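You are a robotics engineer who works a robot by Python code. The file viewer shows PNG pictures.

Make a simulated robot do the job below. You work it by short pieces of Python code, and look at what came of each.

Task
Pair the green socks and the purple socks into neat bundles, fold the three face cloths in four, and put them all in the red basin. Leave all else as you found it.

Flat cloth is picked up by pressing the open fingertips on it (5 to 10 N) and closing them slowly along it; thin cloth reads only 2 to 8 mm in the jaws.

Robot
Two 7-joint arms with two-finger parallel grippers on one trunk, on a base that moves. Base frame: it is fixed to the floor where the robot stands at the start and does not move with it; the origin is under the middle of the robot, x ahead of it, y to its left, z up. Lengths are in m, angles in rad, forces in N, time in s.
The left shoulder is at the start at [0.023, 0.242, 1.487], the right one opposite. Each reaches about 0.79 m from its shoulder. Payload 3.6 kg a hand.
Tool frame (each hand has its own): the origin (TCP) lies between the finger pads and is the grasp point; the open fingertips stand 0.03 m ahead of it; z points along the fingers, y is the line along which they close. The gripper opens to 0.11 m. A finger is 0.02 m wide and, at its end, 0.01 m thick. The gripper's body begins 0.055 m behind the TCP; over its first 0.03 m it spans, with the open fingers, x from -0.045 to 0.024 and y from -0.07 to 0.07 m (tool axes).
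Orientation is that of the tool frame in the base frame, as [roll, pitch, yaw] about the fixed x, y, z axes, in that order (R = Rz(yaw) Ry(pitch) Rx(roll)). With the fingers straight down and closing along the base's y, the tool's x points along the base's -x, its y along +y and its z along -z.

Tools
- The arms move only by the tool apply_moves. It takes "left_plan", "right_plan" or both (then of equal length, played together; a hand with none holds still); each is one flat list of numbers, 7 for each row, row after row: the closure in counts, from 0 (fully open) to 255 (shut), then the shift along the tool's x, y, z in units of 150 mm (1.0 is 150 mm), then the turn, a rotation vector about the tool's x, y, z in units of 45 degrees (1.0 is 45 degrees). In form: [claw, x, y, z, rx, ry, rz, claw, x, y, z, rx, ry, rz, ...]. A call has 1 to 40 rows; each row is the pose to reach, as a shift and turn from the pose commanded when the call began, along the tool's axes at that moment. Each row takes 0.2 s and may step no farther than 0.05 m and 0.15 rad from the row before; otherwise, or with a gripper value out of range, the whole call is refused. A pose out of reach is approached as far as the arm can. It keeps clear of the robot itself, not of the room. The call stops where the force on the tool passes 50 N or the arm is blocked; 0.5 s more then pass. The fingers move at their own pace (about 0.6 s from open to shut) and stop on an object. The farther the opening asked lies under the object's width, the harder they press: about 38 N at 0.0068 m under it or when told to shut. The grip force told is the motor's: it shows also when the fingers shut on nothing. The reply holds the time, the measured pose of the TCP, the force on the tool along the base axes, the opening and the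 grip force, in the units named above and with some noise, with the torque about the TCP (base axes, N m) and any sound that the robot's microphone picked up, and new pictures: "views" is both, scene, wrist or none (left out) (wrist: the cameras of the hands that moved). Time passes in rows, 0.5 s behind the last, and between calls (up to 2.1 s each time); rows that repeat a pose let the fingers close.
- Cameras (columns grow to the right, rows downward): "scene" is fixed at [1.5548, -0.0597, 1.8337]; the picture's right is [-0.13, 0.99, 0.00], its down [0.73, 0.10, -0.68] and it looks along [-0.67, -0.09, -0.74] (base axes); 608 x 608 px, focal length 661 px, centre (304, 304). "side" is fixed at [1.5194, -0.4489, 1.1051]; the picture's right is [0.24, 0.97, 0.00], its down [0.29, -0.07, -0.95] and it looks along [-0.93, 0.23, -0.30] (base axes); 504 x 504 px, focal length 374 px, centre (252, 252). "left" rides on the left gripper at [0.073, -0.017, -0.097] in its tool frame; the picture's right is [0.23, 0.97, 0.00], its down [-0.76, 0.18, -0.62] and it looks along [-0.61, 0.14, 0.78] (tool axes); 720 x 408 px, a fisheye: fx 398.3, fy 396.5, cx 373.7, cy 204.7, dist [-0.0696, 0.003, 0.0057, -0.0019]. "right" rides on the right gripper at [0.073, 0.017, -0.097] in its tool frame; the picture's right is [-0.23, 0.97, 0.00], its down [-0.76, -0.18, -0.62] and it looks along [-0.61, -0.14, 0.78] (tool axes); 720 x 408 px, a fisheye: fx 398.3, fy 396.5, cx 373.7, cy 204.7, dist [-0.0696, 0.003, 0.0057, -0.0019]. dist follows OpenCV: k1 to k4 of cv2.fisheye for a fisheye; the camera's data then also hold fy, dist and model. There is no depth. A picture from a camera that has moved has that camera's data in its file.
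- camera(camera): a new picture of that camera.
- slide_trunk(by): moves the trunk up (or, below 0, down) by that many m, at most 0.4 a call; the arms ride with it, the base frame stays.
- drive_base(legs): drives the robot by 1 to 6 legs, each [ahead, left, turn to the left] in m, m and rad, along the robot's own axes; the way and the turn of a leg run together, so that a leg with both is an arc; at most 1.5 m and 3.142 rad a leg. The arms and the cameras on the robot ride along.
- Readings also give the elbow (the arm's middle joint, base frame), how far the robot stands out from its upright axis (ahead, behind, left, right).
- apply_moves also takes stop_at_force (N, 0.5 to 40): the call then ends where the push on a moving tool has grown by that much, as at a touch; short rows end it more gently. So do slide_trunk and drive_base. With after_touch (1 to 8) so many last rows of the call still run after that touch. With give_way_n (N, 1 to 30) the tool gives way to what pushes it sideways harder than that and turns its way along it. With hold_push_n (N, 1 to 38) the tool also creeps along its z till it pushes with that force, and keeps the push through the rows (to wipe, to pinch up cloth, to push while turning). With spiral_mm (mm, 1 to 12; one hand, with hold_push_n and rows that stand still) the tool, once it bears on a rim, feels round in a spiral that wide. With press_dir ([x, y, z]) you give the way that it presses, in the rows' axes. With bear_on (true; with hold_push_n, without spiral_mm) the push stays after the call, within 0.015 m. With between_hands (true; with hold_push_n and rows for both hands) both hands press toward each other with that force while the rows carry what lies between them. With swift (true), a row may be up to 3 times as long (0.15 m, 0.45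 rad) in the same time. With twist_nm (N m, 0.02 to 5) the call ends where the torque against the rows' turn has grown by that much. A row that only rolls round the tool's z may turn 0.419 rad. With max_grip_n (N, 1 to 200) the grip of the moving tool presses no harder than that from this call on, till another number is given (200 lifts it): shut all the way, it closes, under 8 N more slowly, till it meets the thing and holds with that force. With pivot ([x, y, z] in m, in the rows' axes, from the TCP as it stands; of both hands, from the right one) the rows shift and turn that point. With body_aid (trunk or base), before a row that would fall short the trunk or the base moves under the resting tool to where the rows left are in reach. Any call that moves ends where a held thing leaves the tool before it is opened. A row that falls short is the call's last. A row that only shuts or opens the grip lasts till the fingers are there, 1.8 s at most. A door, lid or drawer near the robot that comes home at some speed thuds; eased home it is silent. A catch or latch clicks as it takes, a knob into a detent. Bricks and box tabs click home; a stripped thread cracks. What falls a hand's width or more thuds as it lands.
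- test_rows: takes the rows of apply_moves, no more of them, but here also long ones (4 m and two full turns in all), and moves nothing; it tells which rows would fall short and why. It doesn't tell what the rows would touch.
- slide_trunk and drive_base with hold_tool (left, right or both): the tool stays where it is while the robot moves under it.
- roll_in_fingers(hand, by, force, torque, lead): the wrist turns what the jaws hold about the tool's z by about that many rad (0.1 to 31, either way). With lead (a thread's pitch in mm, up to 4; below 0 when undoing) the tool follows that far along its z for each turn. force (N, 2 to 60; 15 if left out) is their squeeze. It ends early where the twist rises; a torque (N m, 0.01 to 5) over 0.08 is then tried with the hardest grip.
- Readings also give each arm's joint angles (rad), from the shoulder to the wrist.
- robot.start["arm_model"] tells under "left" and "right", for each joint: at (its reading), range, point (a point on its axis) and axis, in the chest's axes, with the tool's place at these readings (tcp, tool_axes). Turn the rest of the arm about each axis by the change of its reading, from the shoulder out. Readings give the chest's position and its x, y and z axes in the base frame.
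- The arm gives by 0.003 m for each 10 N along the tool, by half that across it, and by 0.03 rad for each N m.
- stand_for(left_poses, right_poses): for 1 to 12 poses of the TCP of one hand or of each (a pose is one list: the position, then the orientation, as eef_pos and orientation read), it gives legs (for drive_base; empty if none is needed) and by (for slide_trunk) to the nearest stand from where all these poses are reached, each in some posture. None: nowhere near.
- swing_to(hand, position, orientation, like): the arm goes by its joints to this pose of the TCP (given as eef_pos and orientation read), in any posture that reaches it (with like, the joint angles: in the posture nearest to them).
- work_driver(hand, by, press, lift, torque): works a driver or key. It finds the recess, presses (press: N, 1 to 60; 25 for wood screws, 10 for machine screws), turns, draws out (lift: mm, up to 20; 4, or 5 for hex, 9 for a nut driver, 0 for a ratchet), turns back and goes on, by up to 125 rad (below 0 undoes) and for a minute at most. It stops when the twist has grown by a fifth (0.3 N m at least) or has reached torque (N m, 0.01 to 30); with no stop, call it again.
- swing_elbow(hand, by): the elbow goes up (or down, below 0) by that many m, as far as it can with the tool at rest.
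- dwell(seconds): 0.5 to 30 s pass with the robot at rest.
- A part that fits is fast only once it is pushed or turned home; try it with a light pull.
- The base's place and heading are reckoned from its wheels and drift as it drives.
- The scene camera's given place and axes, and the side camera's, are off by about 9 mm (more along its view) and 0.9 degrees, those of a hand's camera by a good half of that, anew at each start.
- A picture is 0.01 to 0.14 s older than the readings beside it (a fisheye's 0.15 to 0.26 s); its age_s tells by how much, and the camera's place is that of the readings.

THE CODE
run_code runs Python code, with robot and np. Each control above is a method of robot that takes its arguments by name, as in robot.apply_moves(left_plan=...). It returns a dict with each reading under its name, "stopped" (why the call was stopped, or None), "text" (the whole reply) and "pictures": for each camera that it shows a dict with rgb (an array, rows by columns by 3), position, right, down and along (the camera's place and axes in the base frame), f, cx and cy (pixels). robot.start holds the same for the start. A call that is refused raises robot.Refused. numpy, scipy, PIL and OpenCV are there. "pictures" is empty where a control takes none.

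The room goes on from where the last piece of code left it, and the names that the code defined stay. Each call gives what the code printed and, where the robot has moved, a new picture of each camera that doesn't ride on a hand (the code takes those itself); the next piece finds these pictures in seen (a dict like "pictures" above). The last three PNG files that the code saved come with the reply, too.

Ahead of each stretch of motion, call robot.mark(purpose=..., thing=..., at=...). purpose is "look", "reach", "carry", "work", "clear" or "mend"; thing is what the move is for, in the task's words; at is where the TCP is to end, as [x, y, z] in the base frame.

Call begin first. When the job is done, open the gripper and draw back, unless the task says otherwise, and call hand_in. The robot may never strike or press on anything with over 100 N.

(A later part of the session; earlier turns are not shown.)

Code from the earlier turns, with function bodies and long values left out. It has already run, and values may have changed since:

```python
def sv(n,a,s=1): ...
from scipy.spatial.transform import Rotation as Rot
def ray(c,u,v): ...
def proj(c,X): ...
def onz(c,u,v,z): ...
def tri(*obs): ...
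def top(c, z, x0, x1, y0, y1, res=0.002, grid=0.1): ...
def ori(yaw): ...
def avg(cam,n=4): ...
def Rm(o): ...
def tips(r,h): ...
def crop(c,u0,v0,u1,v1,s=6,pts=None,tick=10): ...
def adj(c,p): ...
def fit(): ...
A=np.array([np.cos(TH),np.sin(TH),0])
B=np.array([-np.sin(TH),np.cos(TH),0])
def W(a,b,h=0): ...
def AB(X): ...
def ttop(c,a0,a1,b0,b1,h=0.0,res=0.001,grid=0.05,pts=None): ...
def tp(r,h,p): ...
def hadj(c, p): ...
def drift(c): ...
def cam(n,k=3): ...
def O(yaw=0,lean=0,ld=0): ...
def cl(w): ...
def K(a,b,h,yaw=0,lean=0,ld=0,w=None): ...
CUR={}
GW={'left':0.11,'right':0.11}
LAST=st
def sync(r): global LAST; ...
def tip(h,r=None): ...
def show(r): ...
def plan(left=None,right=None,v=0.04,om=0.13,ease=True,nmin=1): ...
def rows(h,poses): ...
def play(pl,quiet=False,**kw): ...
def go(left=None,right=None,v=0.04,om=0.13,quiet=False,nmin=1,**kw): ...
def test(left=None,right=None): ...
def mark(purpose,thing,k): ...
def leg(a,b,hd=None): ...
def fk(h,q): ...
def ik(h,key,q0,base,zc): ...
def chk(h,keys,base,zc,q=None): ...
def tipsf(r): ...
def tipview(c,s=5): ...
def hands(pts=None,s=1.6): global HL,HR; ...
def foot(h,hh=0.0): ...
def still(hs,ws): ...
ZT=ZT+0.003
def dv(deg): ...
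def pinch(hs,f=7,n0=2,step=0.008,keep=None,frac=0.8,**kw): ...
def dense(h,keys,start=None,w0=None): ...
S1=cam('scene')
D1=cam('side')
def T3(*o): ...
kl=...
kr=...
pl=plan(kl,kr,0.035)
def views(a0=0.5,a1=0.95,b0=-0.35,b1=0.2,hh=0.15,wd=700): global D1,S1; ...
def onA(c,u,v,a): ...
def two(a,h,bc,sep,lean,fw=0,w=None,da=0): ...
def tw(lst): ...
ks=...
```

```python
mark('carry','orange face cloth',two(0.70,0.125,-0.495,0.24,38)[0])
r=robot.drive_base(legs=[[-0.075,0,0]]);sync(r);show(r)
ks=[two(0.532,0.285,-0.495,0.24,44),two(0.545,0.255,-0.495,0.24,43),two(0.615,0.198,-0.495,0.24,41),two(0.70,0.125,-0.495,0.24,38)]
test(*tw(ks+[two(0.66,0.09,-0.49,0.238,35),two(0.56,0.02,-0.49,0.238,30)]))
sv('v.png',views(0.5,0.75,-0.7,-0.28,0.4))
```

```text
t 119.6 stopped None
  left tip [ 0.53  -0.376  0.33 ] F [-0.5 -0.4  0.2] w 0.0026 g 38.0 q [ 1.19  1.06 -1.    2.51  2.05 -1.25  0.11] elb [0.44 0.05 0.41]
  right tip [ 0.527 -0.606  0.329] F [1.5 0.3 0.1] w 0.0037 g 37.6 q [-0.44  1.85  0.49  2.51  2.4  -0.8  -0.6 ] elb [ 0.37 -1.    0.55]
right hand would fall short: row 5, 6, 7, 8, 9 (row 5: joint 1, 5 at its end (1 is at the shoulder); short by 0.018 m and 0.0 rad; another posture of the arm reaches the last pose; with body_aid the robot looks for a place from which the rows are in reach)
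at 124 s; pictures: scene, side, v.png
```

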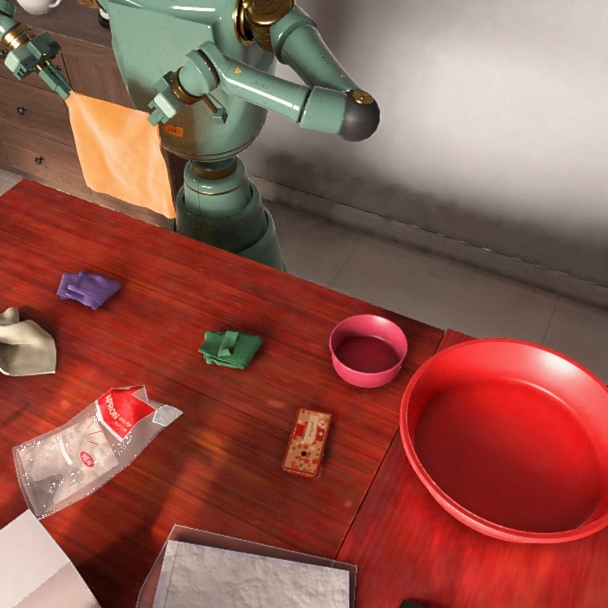

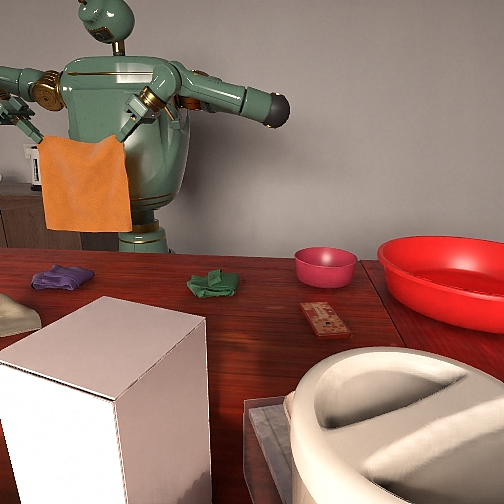

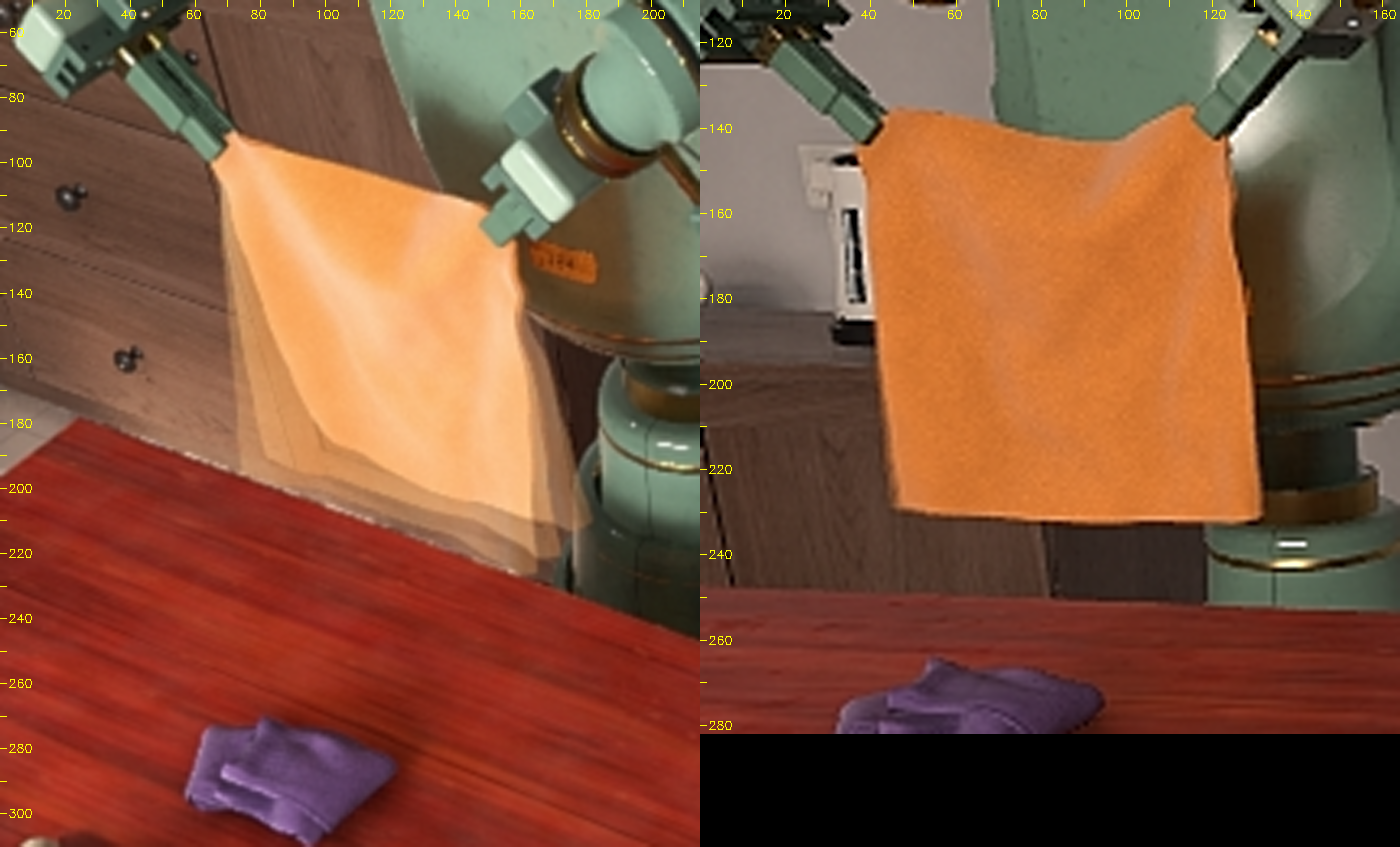

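```python
print(LAST['chest position'],AB(np.array(LAST['chest position'])),fk('right',LAST['right_joint angles']))
def tr(ks,only=None):
    l,r_=tw(ks);pl=plan(l,r_,0.03,0.12)
    t=robot.test_rows(**{h+'_plan':rows(h,p) for h,p in pl.items()})['text'];print(len(pl['left']),t[:260].replace('\n',' || '))
for bc,ln,a0 in[(-0.52,45,0.53),(-0.55,45,0.53),(-0.58,45,0.53),(-0.52,60,0.53),(-0.55,60,0.53),(-0.55,45,0.51),(-0.52,45,0.51)]:
    print(bc,ln,a0,end=' ')
    tr([two(a0,0.305,bc,0.24,ln),two(a0,0.265,bc,0.24,ln),two(0.55,0.25,bc,0.24,ln),two(0.615,0.198,bc,0.24,41),two(0.70,0.125,bc,0.24,38),two(0.66,0.09,bc,0.238,35),two(0.56,0.02,bc,0.238,30)])
```

```text
[0.1043, -0.5218, 1.2242] [ 0.2706 -0.4582  0.4842] (array([ 0.2678, -0.1717, -0.1032]), array([[ 0.0739, -0.9935,  0.0873],
       [-0.7083,  0.0094,  0.7059],
       [-0.7021, -0.114 , -0.7029]]), array([ 0.085 , -0.5378,  0.0781]))
-0.52 45 0.53 17 right hand would fall short: row 10, 11, 12, 13, 14, 15, 16, 17 (row 10: joint 1, 5 at its end (1 is at the shoulder); short by 0.019 m and 0.0 rad; another posture of the arm reaches the last pose; with body_aid the robot looks for a place from which the rows
-0.55 45 0.53 18 every row is in reach
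-0.58 45 0.53 19 every row is in reach
-0.52 60 0.53 18 every row is in reach
-0.55 60 0.53 19 every row is in reach
-0.55 45 0.51 19 left hand would fall short: row 1, 2, 3, 4 (row 1: joint 4 at its end (1 is at the shoulder); short by 0.008 m and 0.0 rad; another posture of the arm reaches the last pose; with body_aid the robot looks for a place from which the rows are in reach)
-0.52 45 0.51 18 left hand would fall short: row 1, 2, 3 (row 1: joint 4 at its end (1 is at the shoulder); short by 0.012 m and 0.0 rad; another posture of the arm reaches the last pose; with body_aid the robot looks for a place from which the rows are in reach) || right hand wo
at 124 s; pictures: scene, side
```

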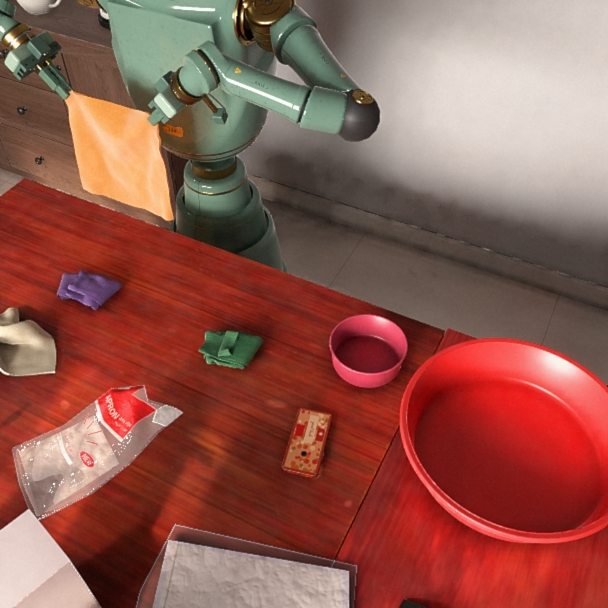

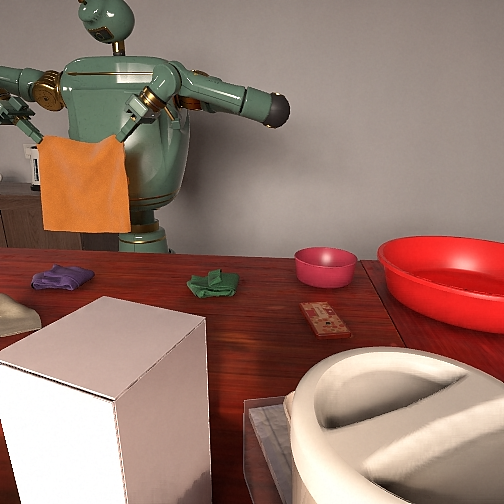

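```python
bc=-0.555
ks=[two(0.53,0.305,bc,0.24,45),two(0.53,0.265,bc,0.24,45),two(0.555,0.248,bc,0.24,45),two(0.62,0.196,bc,0.24,41),two(0.705,0.125,bc,0.24,38)]
mark('carry','orange face cloth',ks[-1][0])
r=go(*tw(ks),v=0.025)
sv('v.png',views(0.5,0.75,-0.75,-0.35,0.2));sv('h.png',hands(s=1.2))
sv('t.png',ttop(S1,0.48,0.8,-0.78,-0.34,0.002,0.0005,0.02))
```

```text
t 128.1 stopped None
  left tip [ 0.705 -0.435  0.125] F [-0.9  0.   0.5] w 0.0026 g 37.8 q [ 1.03  0.52 -1.21  1.58  1.78 -1.23 -0.4 ] elb [ 0.52 -0.08  0.32]
  right tip [ 0.704 -0.675  0.126] F [1.4 0.4 0.2] w 0.0037 g 38.0 q [ 0.62  0.76 -0.55  1.58  2.   -1.69 -0.67] elb [ 0.43 -0.9   0.29]
  | left joints allow a turn about the tool's z of: [2.618, -3.491]
  | right joints allow a turn about the tool's z of: [3.84, -2.443]
at 129 s; pictures: scene, side, v.png, h.png, t.png
```

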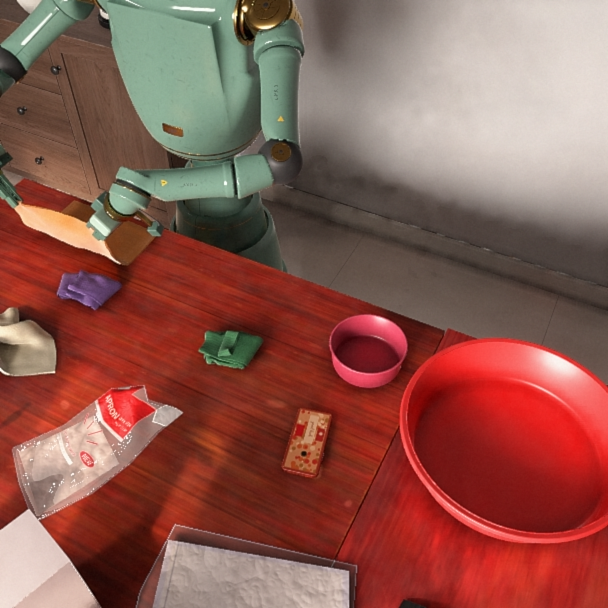

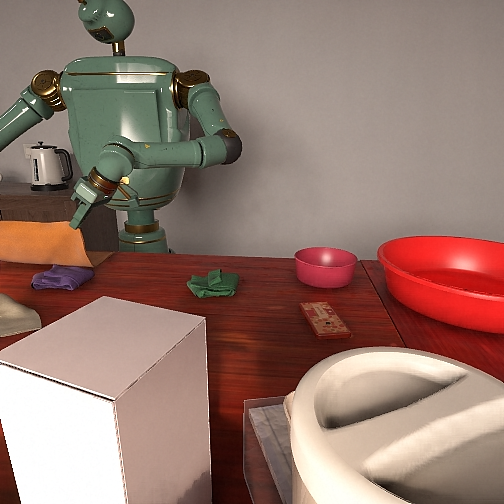

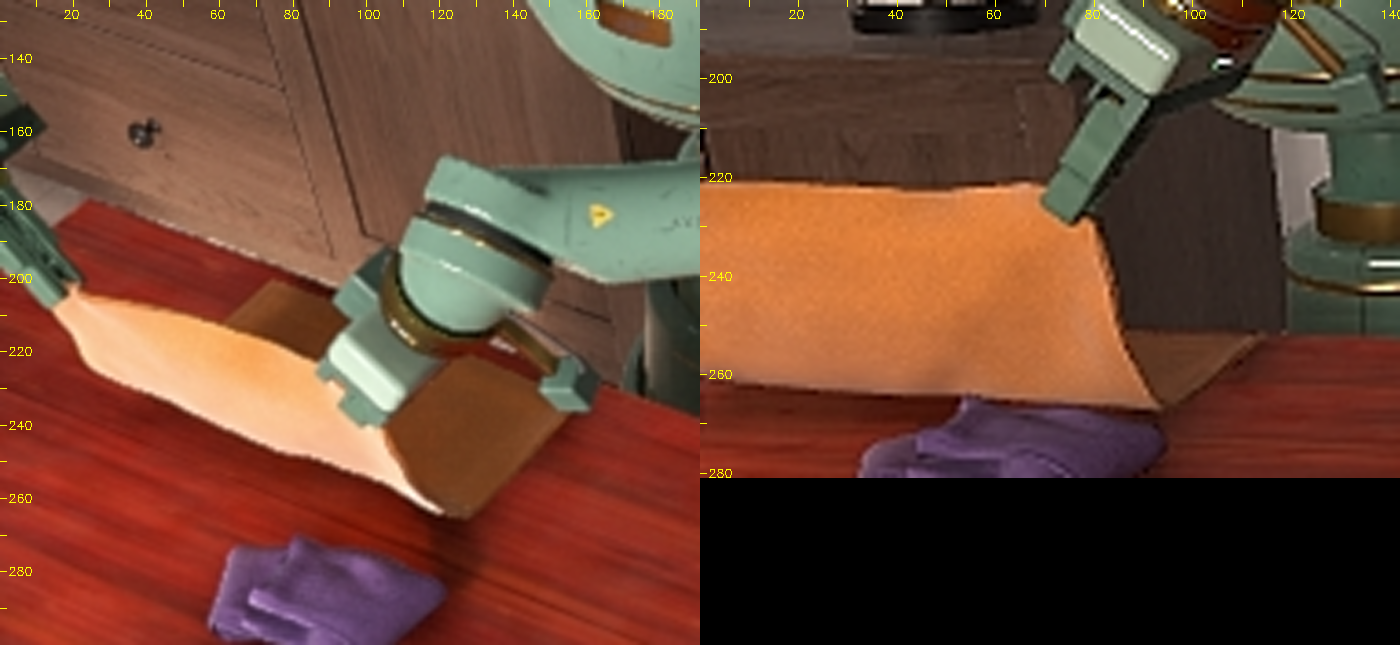

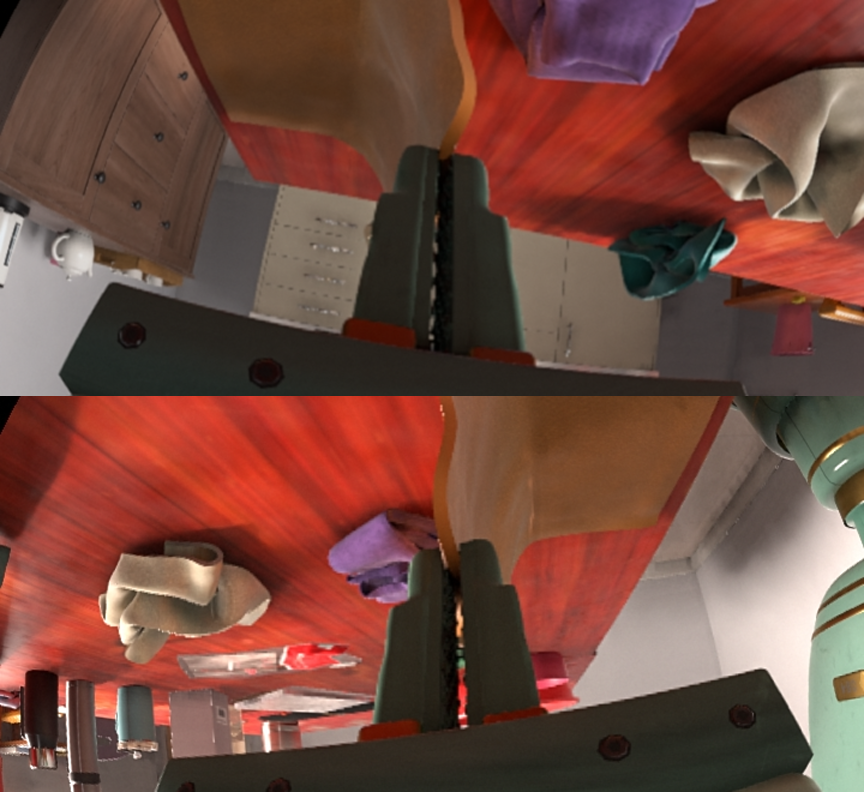

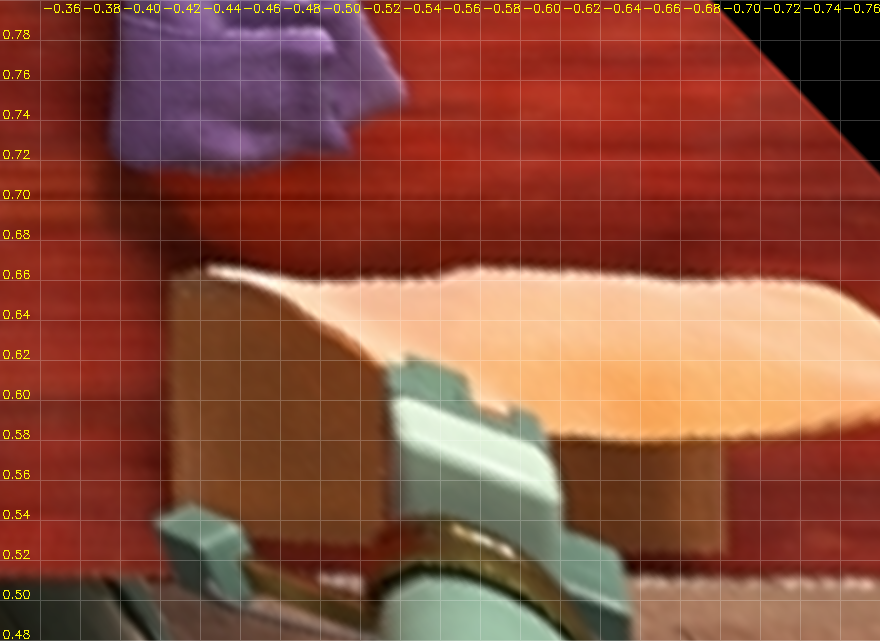

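```python
print(AB(onz(HR,655/1.2,(525-396)/1.2,ZT+0.002)),AB(onz(HL,230/1.2,121/1.2,ZT+0.002)))
bc=-0.563
ks=[two(0.675,0.112,-0.558,0.242,36,-5),two(0.625,0.082,bc,0.244,34,-14),two(0.58,0.047,bc,0.245,32,-24),two(0.549,0.02,bc,0.245,30,-30)]
tr(ks)
mark('work','orange face cloth',ks[-1][0])
r=go(*tw(ks),v=0.025)
sv('v.png',views(0.5,0.75,-0.75,-0.35,0.1));sv('h.png',hands(s=1.2))
sv('t.png',ttop(S1,0.48,0.8,-0.78,-0.34,0.006,0.0005,0.02))
```

```text
[ 0.5351 -0.4088  0.002 ] [ 0.5292 -0.6878  0.002 ]
8 every row is in reach
t 130.9 stopped None
  left tip [ 0.549 -0.441  0.02 ] F [-1.3 -1.2 -0.3] w 0.0026 g 37.9 q [ 0.4   0.62 -1.32  2.06  0.31 -1.03  0.03] elb [ 0.37 -0.06  0.23]
  right tip [ 0.549 -0.685  0.02 ] F [1.3 1.1 0.2] w 0.0037 g 37.9 q [-0.42  0.73 -0.15  2.1   1.13 -0.86 -1.23] elb [ 0.2  -0.91  0.26]
  | left joints allow a turn about the tool's z of: [4.363, -2.967]
  | right joints allow a turn about the tool's z of: [4.538, -4.014]
at 131 s; pictures: scene, side, v.png, h.png, t.png
```

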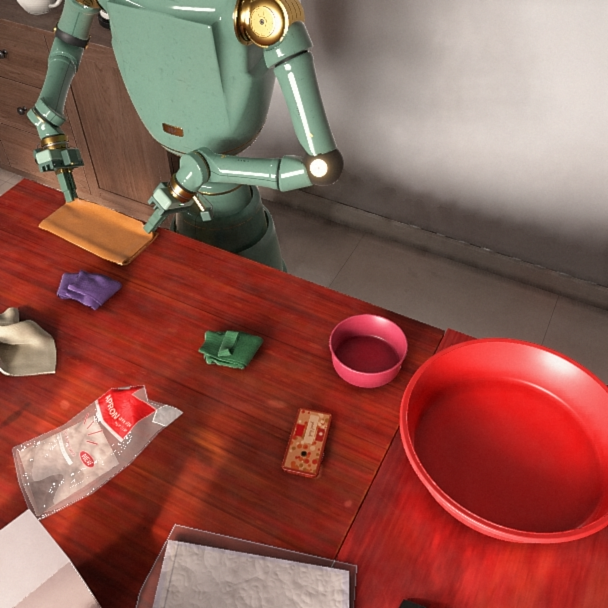

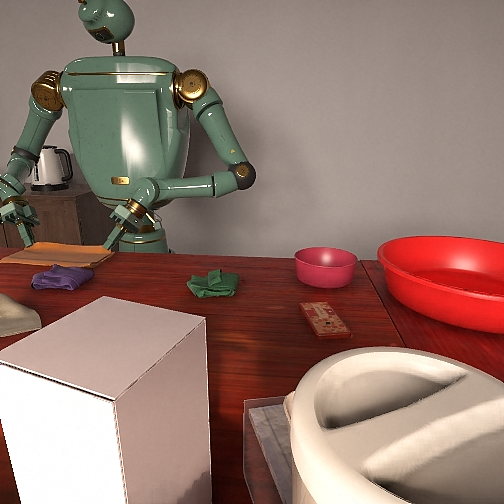

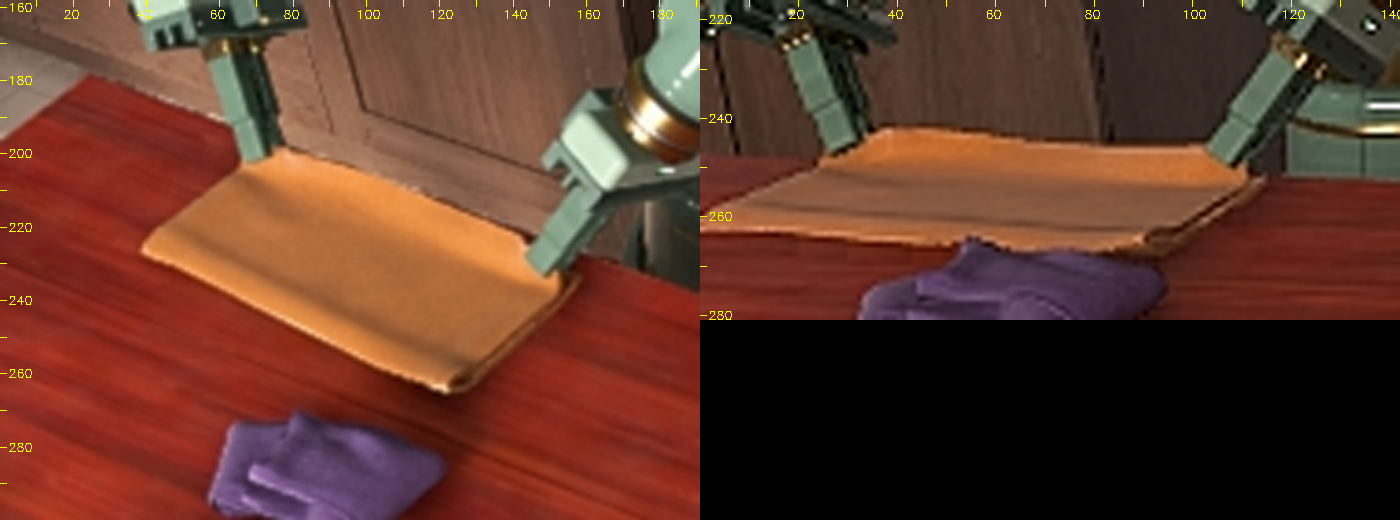

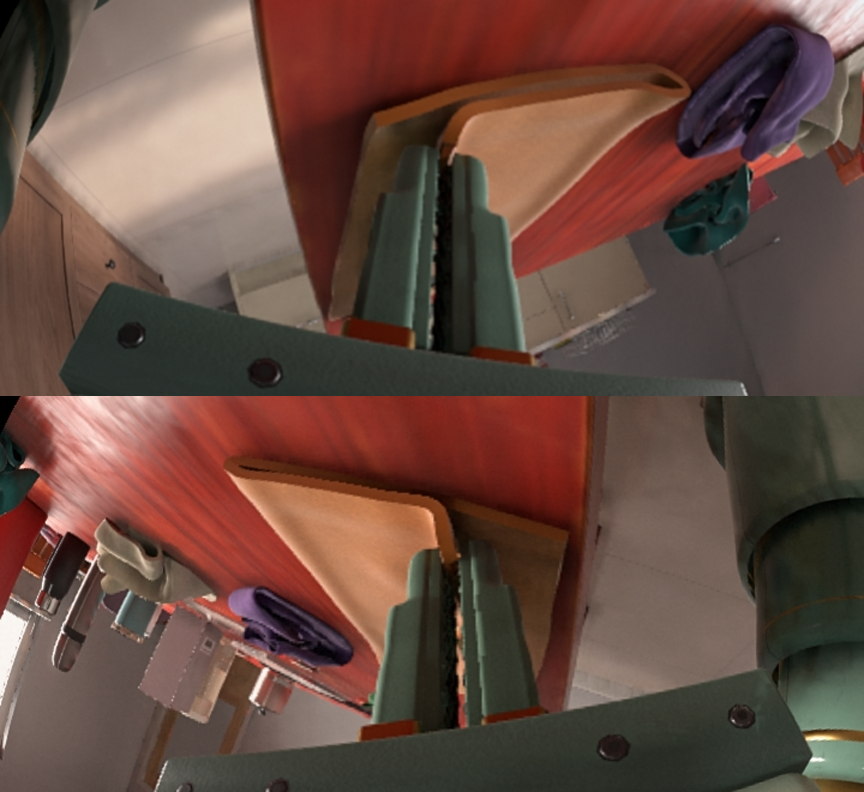

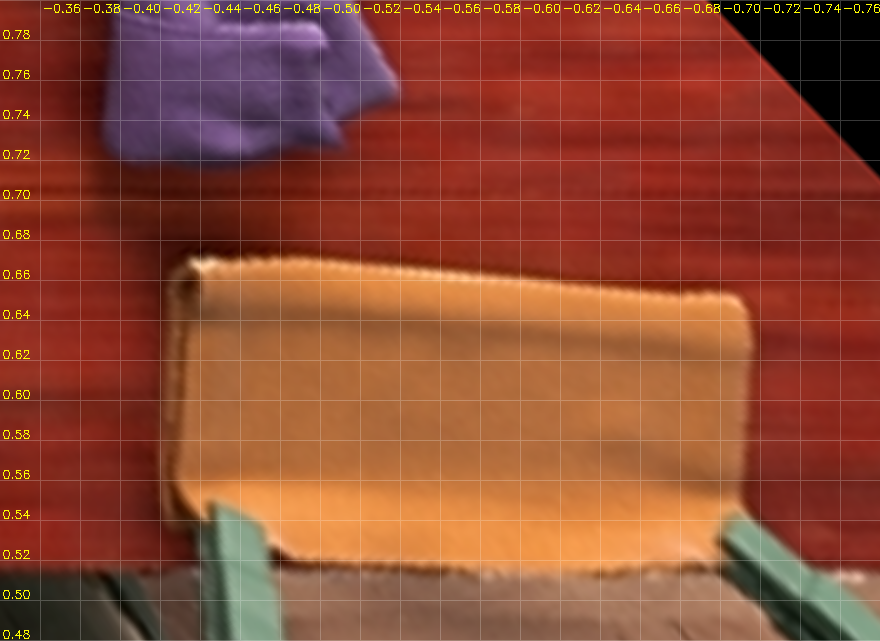

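```python
ks=[two(0.545,0.019,-0.559,0.247,30,-30,w=0.018),two(0.528,0.028,-0.559,0.265,30,-30,w=0.022),two(0.525,0.07,-0.559,0.29,26,-20,w=0.035)]
mark('clear','orange face cloth',ks[-1][0])
r=go(*tw(ks),v=0.025,quiet=True)
kl=[K(0.56,-0.33,0.12,-70,20,100),K(0.62,-0.2,0.16,-40,15,90,w=0.045)]
kr=[K(0.56,-0.62,0.11,50,12,-90),K(0.60,-0.47,0.09,10,4,90),K(0.60,-0.436,0.05,0,7,90,w=0.046)]
test(kl,kr)
mark('reach','orange face cloth',K(0.60,-0.436,0.0))
r=go(kl,kr)
S1=cam('scene')
sv('h.png',hands(foot('right',0.003),s=1.5))
sv('t.png',np.hstack([ttop(c,0.48,0.74,-0.76,-0.36,0.006,0.0006,0.02,[AB(p) for p in foot('right')]) for c in(S1,HR)]))
```

```text
every row is in reach
t 138.0 stopped None
  left tip [ 0.62 -0.2   0.16] F [-0.1  0.   0.2] w 0.0448 g 0.1 q [ 0.87  1.1  -0.96  2.07  1.9  -1.69  0.65] elb [0.41 0.05 0.37]
  right tip [ 0.599 -0.435  0.051] F [-0.2  0.4  0.3] w 0.0466 g 0.0 q [ 0.78  0.02 -1.2   1.54  1.48 -2.37  2.12] elb [ 0.49 -0.68  0.24]
  | left joints allow a turn about the tool's z of: [4.014, -2.443]
  | right joints allow a turn about the tool's z of: [0.873, -5.061]
at 138 s; pictures: scene, side, h.png, t.png
```

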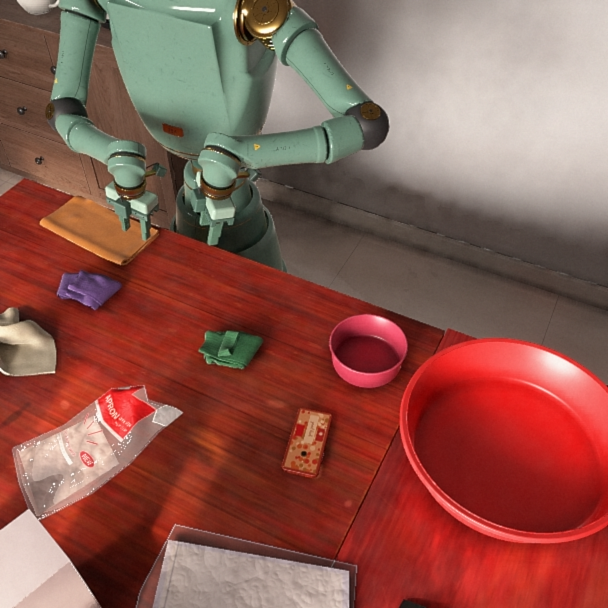

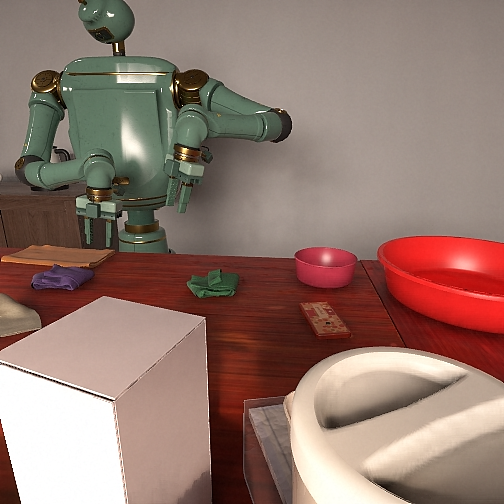

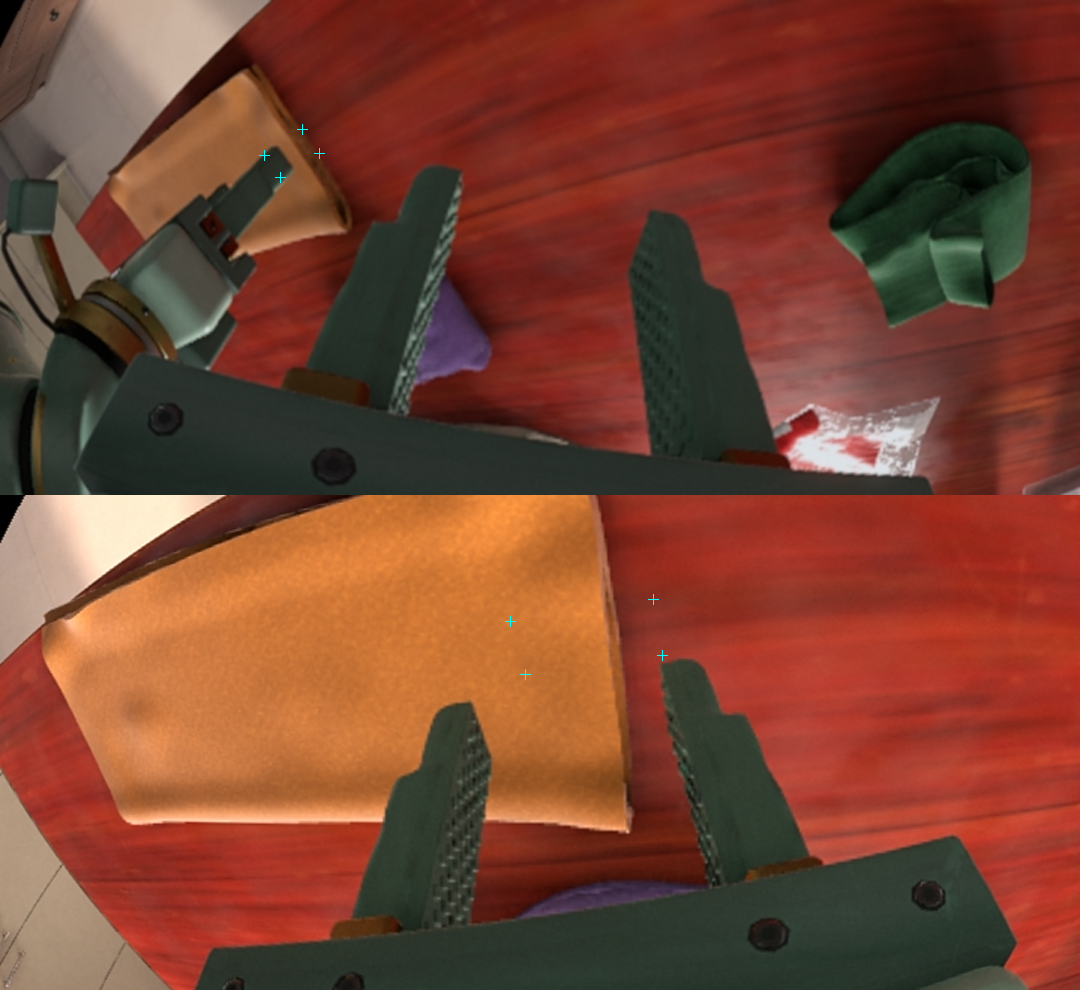

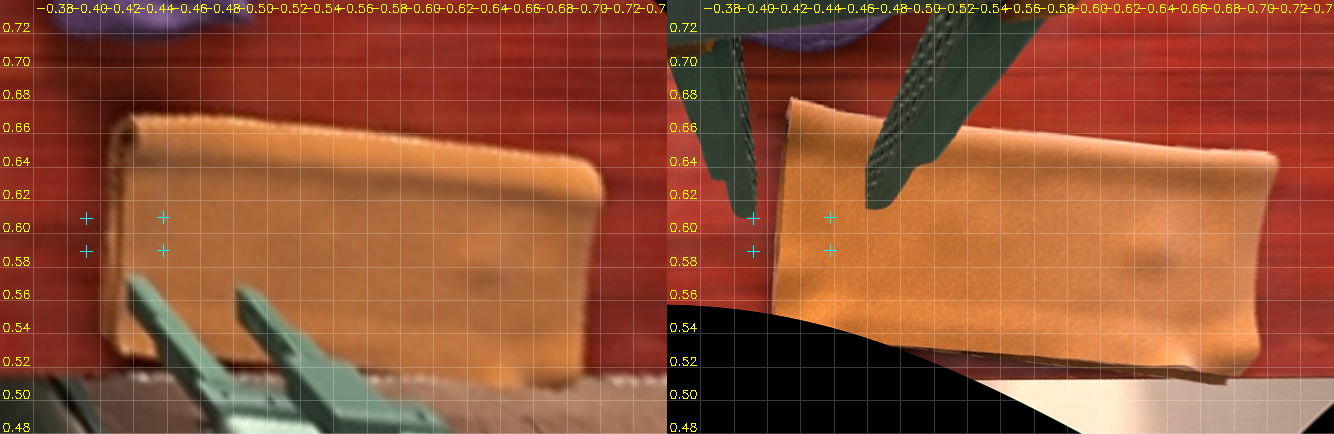

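```python
r=go(right=[K(0.601,-0.4425,0.012,-5,8,85,w=0.043)],v=0.025,quiet=True)
r=pinch(['right'],f=8,n0=3,keep={'right':-95},frac=0.6,max_grip_n=30)
sv('h.png',hands(s=1.5))
```

```text
t 141.2 stopped None
  left tip [ 0.619 -0.2    0.16 ] F [ 0.   0.5 -0.1] w 0.0448 g 0.0 q [ 0.87  1.1  -0.96  2.07  1.9  -1.69  0.65] elb [0.41 0.05 0.37]
  right tip [ 0.599 -0.455  0.007] F [0.2 2.7 7.5] w 0.0115 g 23.5 q [ 0.71  0.04 -1.19  1.45  1.31 -2.22  2.05] elb [ 0.48 -0.68  0.23]
  | right joints allow a turn about the tool's z of: [1.047, -5.061]
at 141 s; pictures: scene, side, h.png
```

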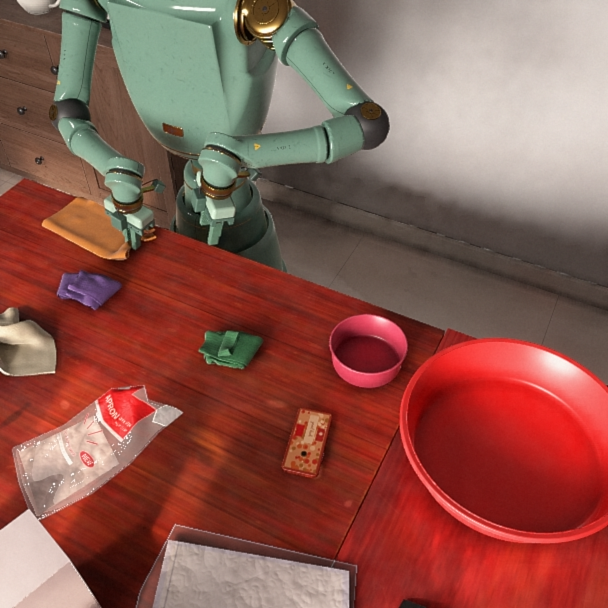

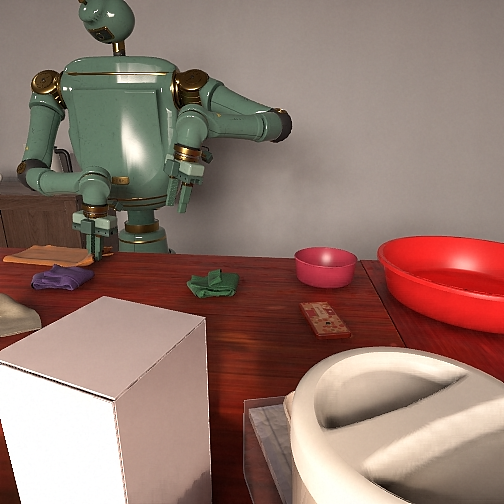

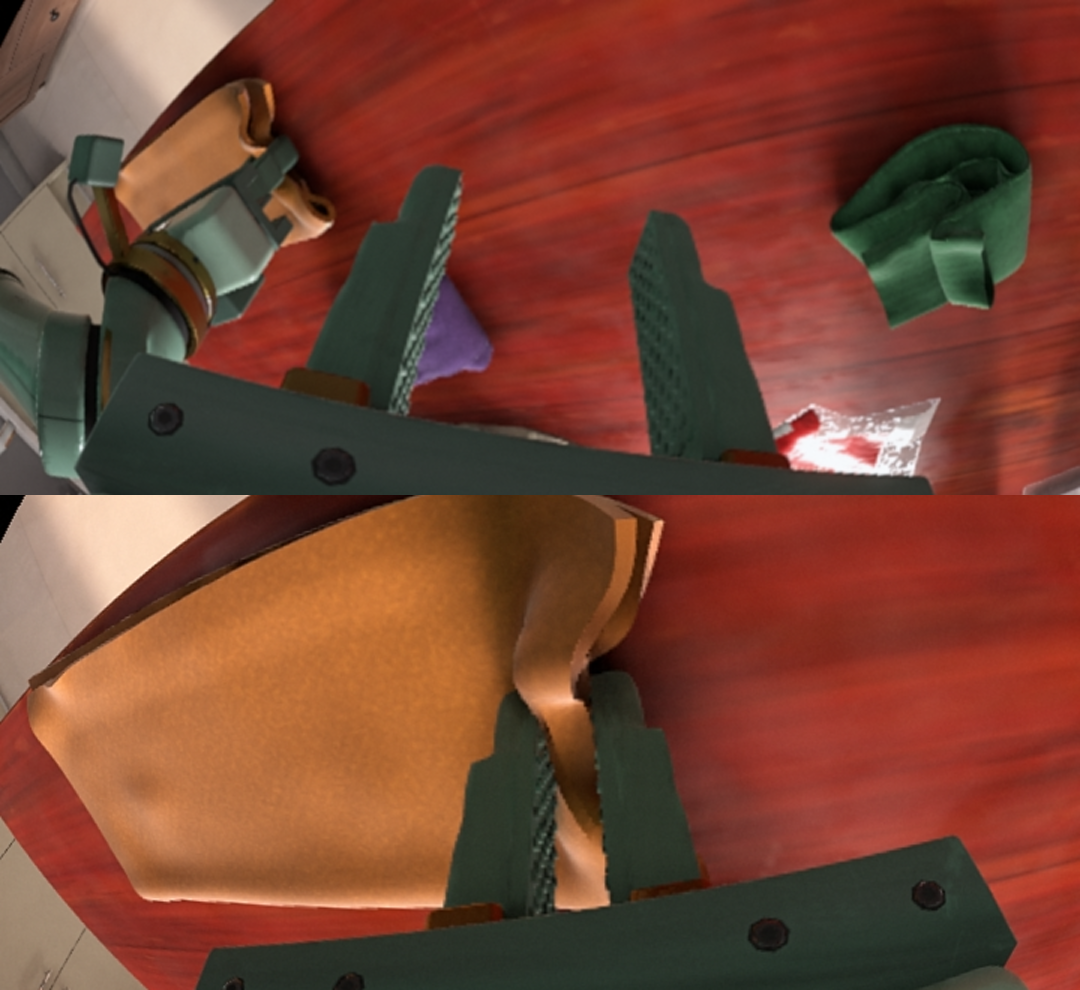

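```python
kr=[K(0.598,-0.468,0.05,-5,3,85),K(0.594,-0.515,0.092,-5,6,-95),K(0.589,-0.575,0.10,-5,16,-95)]
mark('work','orange face cloth',K(0.581,-0.675,0.03))
r=go(right=kr,v=0.028)
sv('v.png',views(0.5,0.75,-0.75,-0.35,0.15));sv('h.png',hands(s=1.3))
```

```text
t 143.8 stopped None
  left tip [ 0.619 -0.2    0.16 ] F [-0.3 -0.2  0.4] w 0.0448 g 0.0 q [ 0.87  1.1  -0.96  2.07  1.9  -1.69  0.65] elb [0.41 0.05 0.37]
  right tip [ 0.589 -0.578  0.096] F [0.6 0.3 0.1] w 0.01 g 26.0 q [ 0.48  0.6  -0.76  2.12  1.52 -2.01  1.76] elb [ 0.41 -0.86  0.24]
  | right joints allow a turn about the tool's z of: [1.222, -4.712]
at 144 s; pictures: scene, side, v.png, h.png
```

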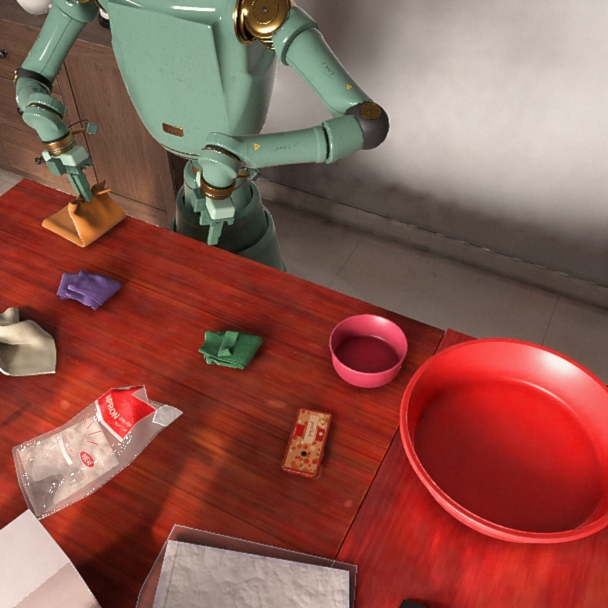

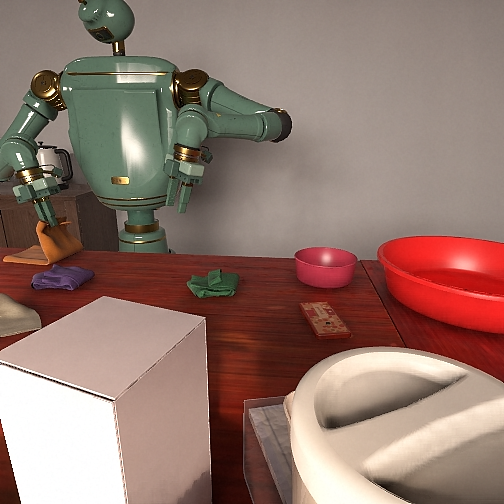

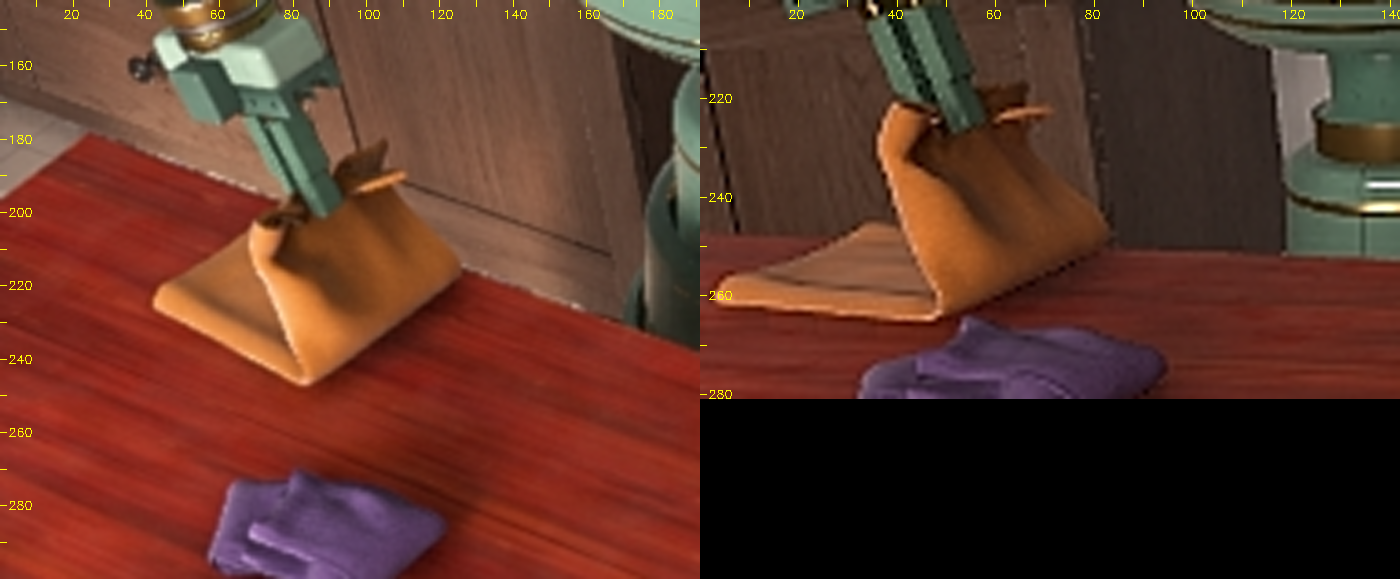

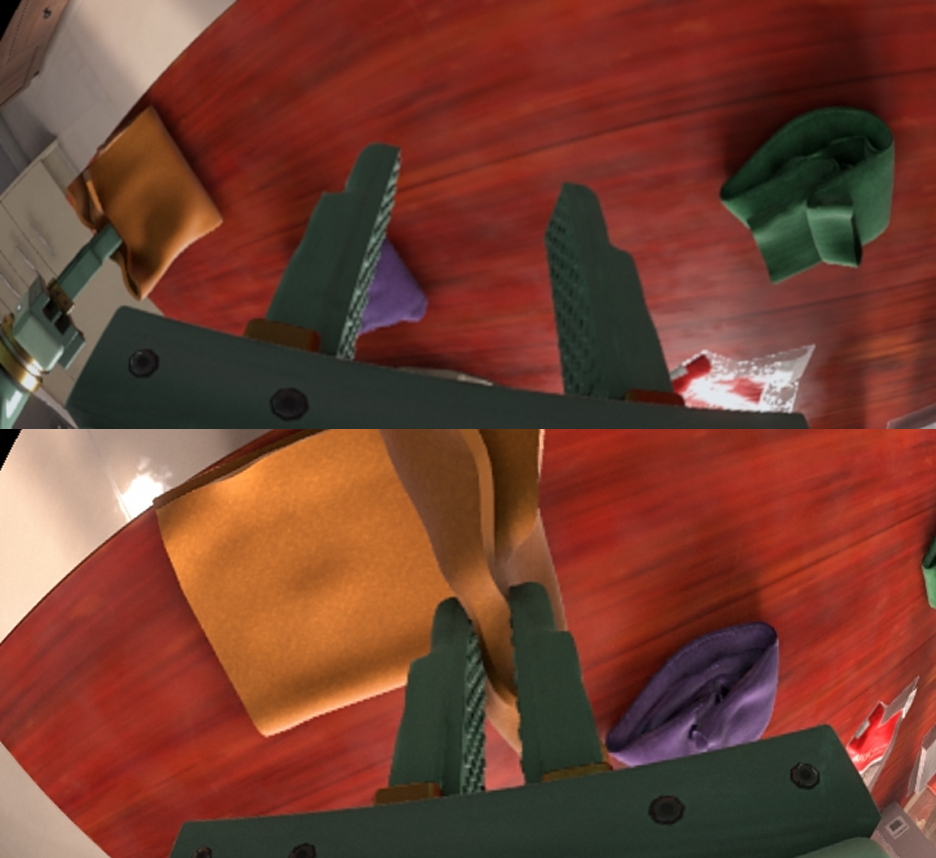

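```python
c1=AB(onz(HR,157/1.3,(507-429)/1.3,ZT+0.006));c2=AB(onz(HR,265/1.3,(735-429)/1.3,ZT+0.008));print(c1,c2)
m=(c1+c2)/2
kr=[K(0.586,-0.625,0.08,-5,30,-95),K(m[0]+0.004,m[1]+0.052,0.052,-5,42,-95),K(m[0]+0.003,m[1]+0.031,0.030,-5,50,-95)]
test(None,kr)
r=go(right=kr,v=0.025)
sv('v.png',views(0.5,0.75,-0.78,-0.45,0.12));sv('h.png',hands(s=1.3))
```

```text
[ 0.5154 -0.6862  0.006 ] [ 0.6469 -0.7019  0.008 ]
every row is in reach
t 145.9 stopped None
  left tip [ 0.619 -0.201  0.16 ] F [-0.3 -0.3  0.1] w 0.0448 g 0.1 q [ 0.87  1.1  -0.96  2.07  1.9  -1.69  0.65] elb [0.41 0.05 0.37]
  right tip [ 0.584 -0.663  0.03 ] F [1.6 0.3 0.3] w 0.0104 g 27.0 q [ 0.01  0.7  -0.24  1.71  1.92 -1.42  0.54] elb [ 0.3  -0.89  0.24]
  | right joints allow a turn about the tool's z of: [2.618, -3.665]
at 146 s; pictures: scene, side, v.png, h.png
```

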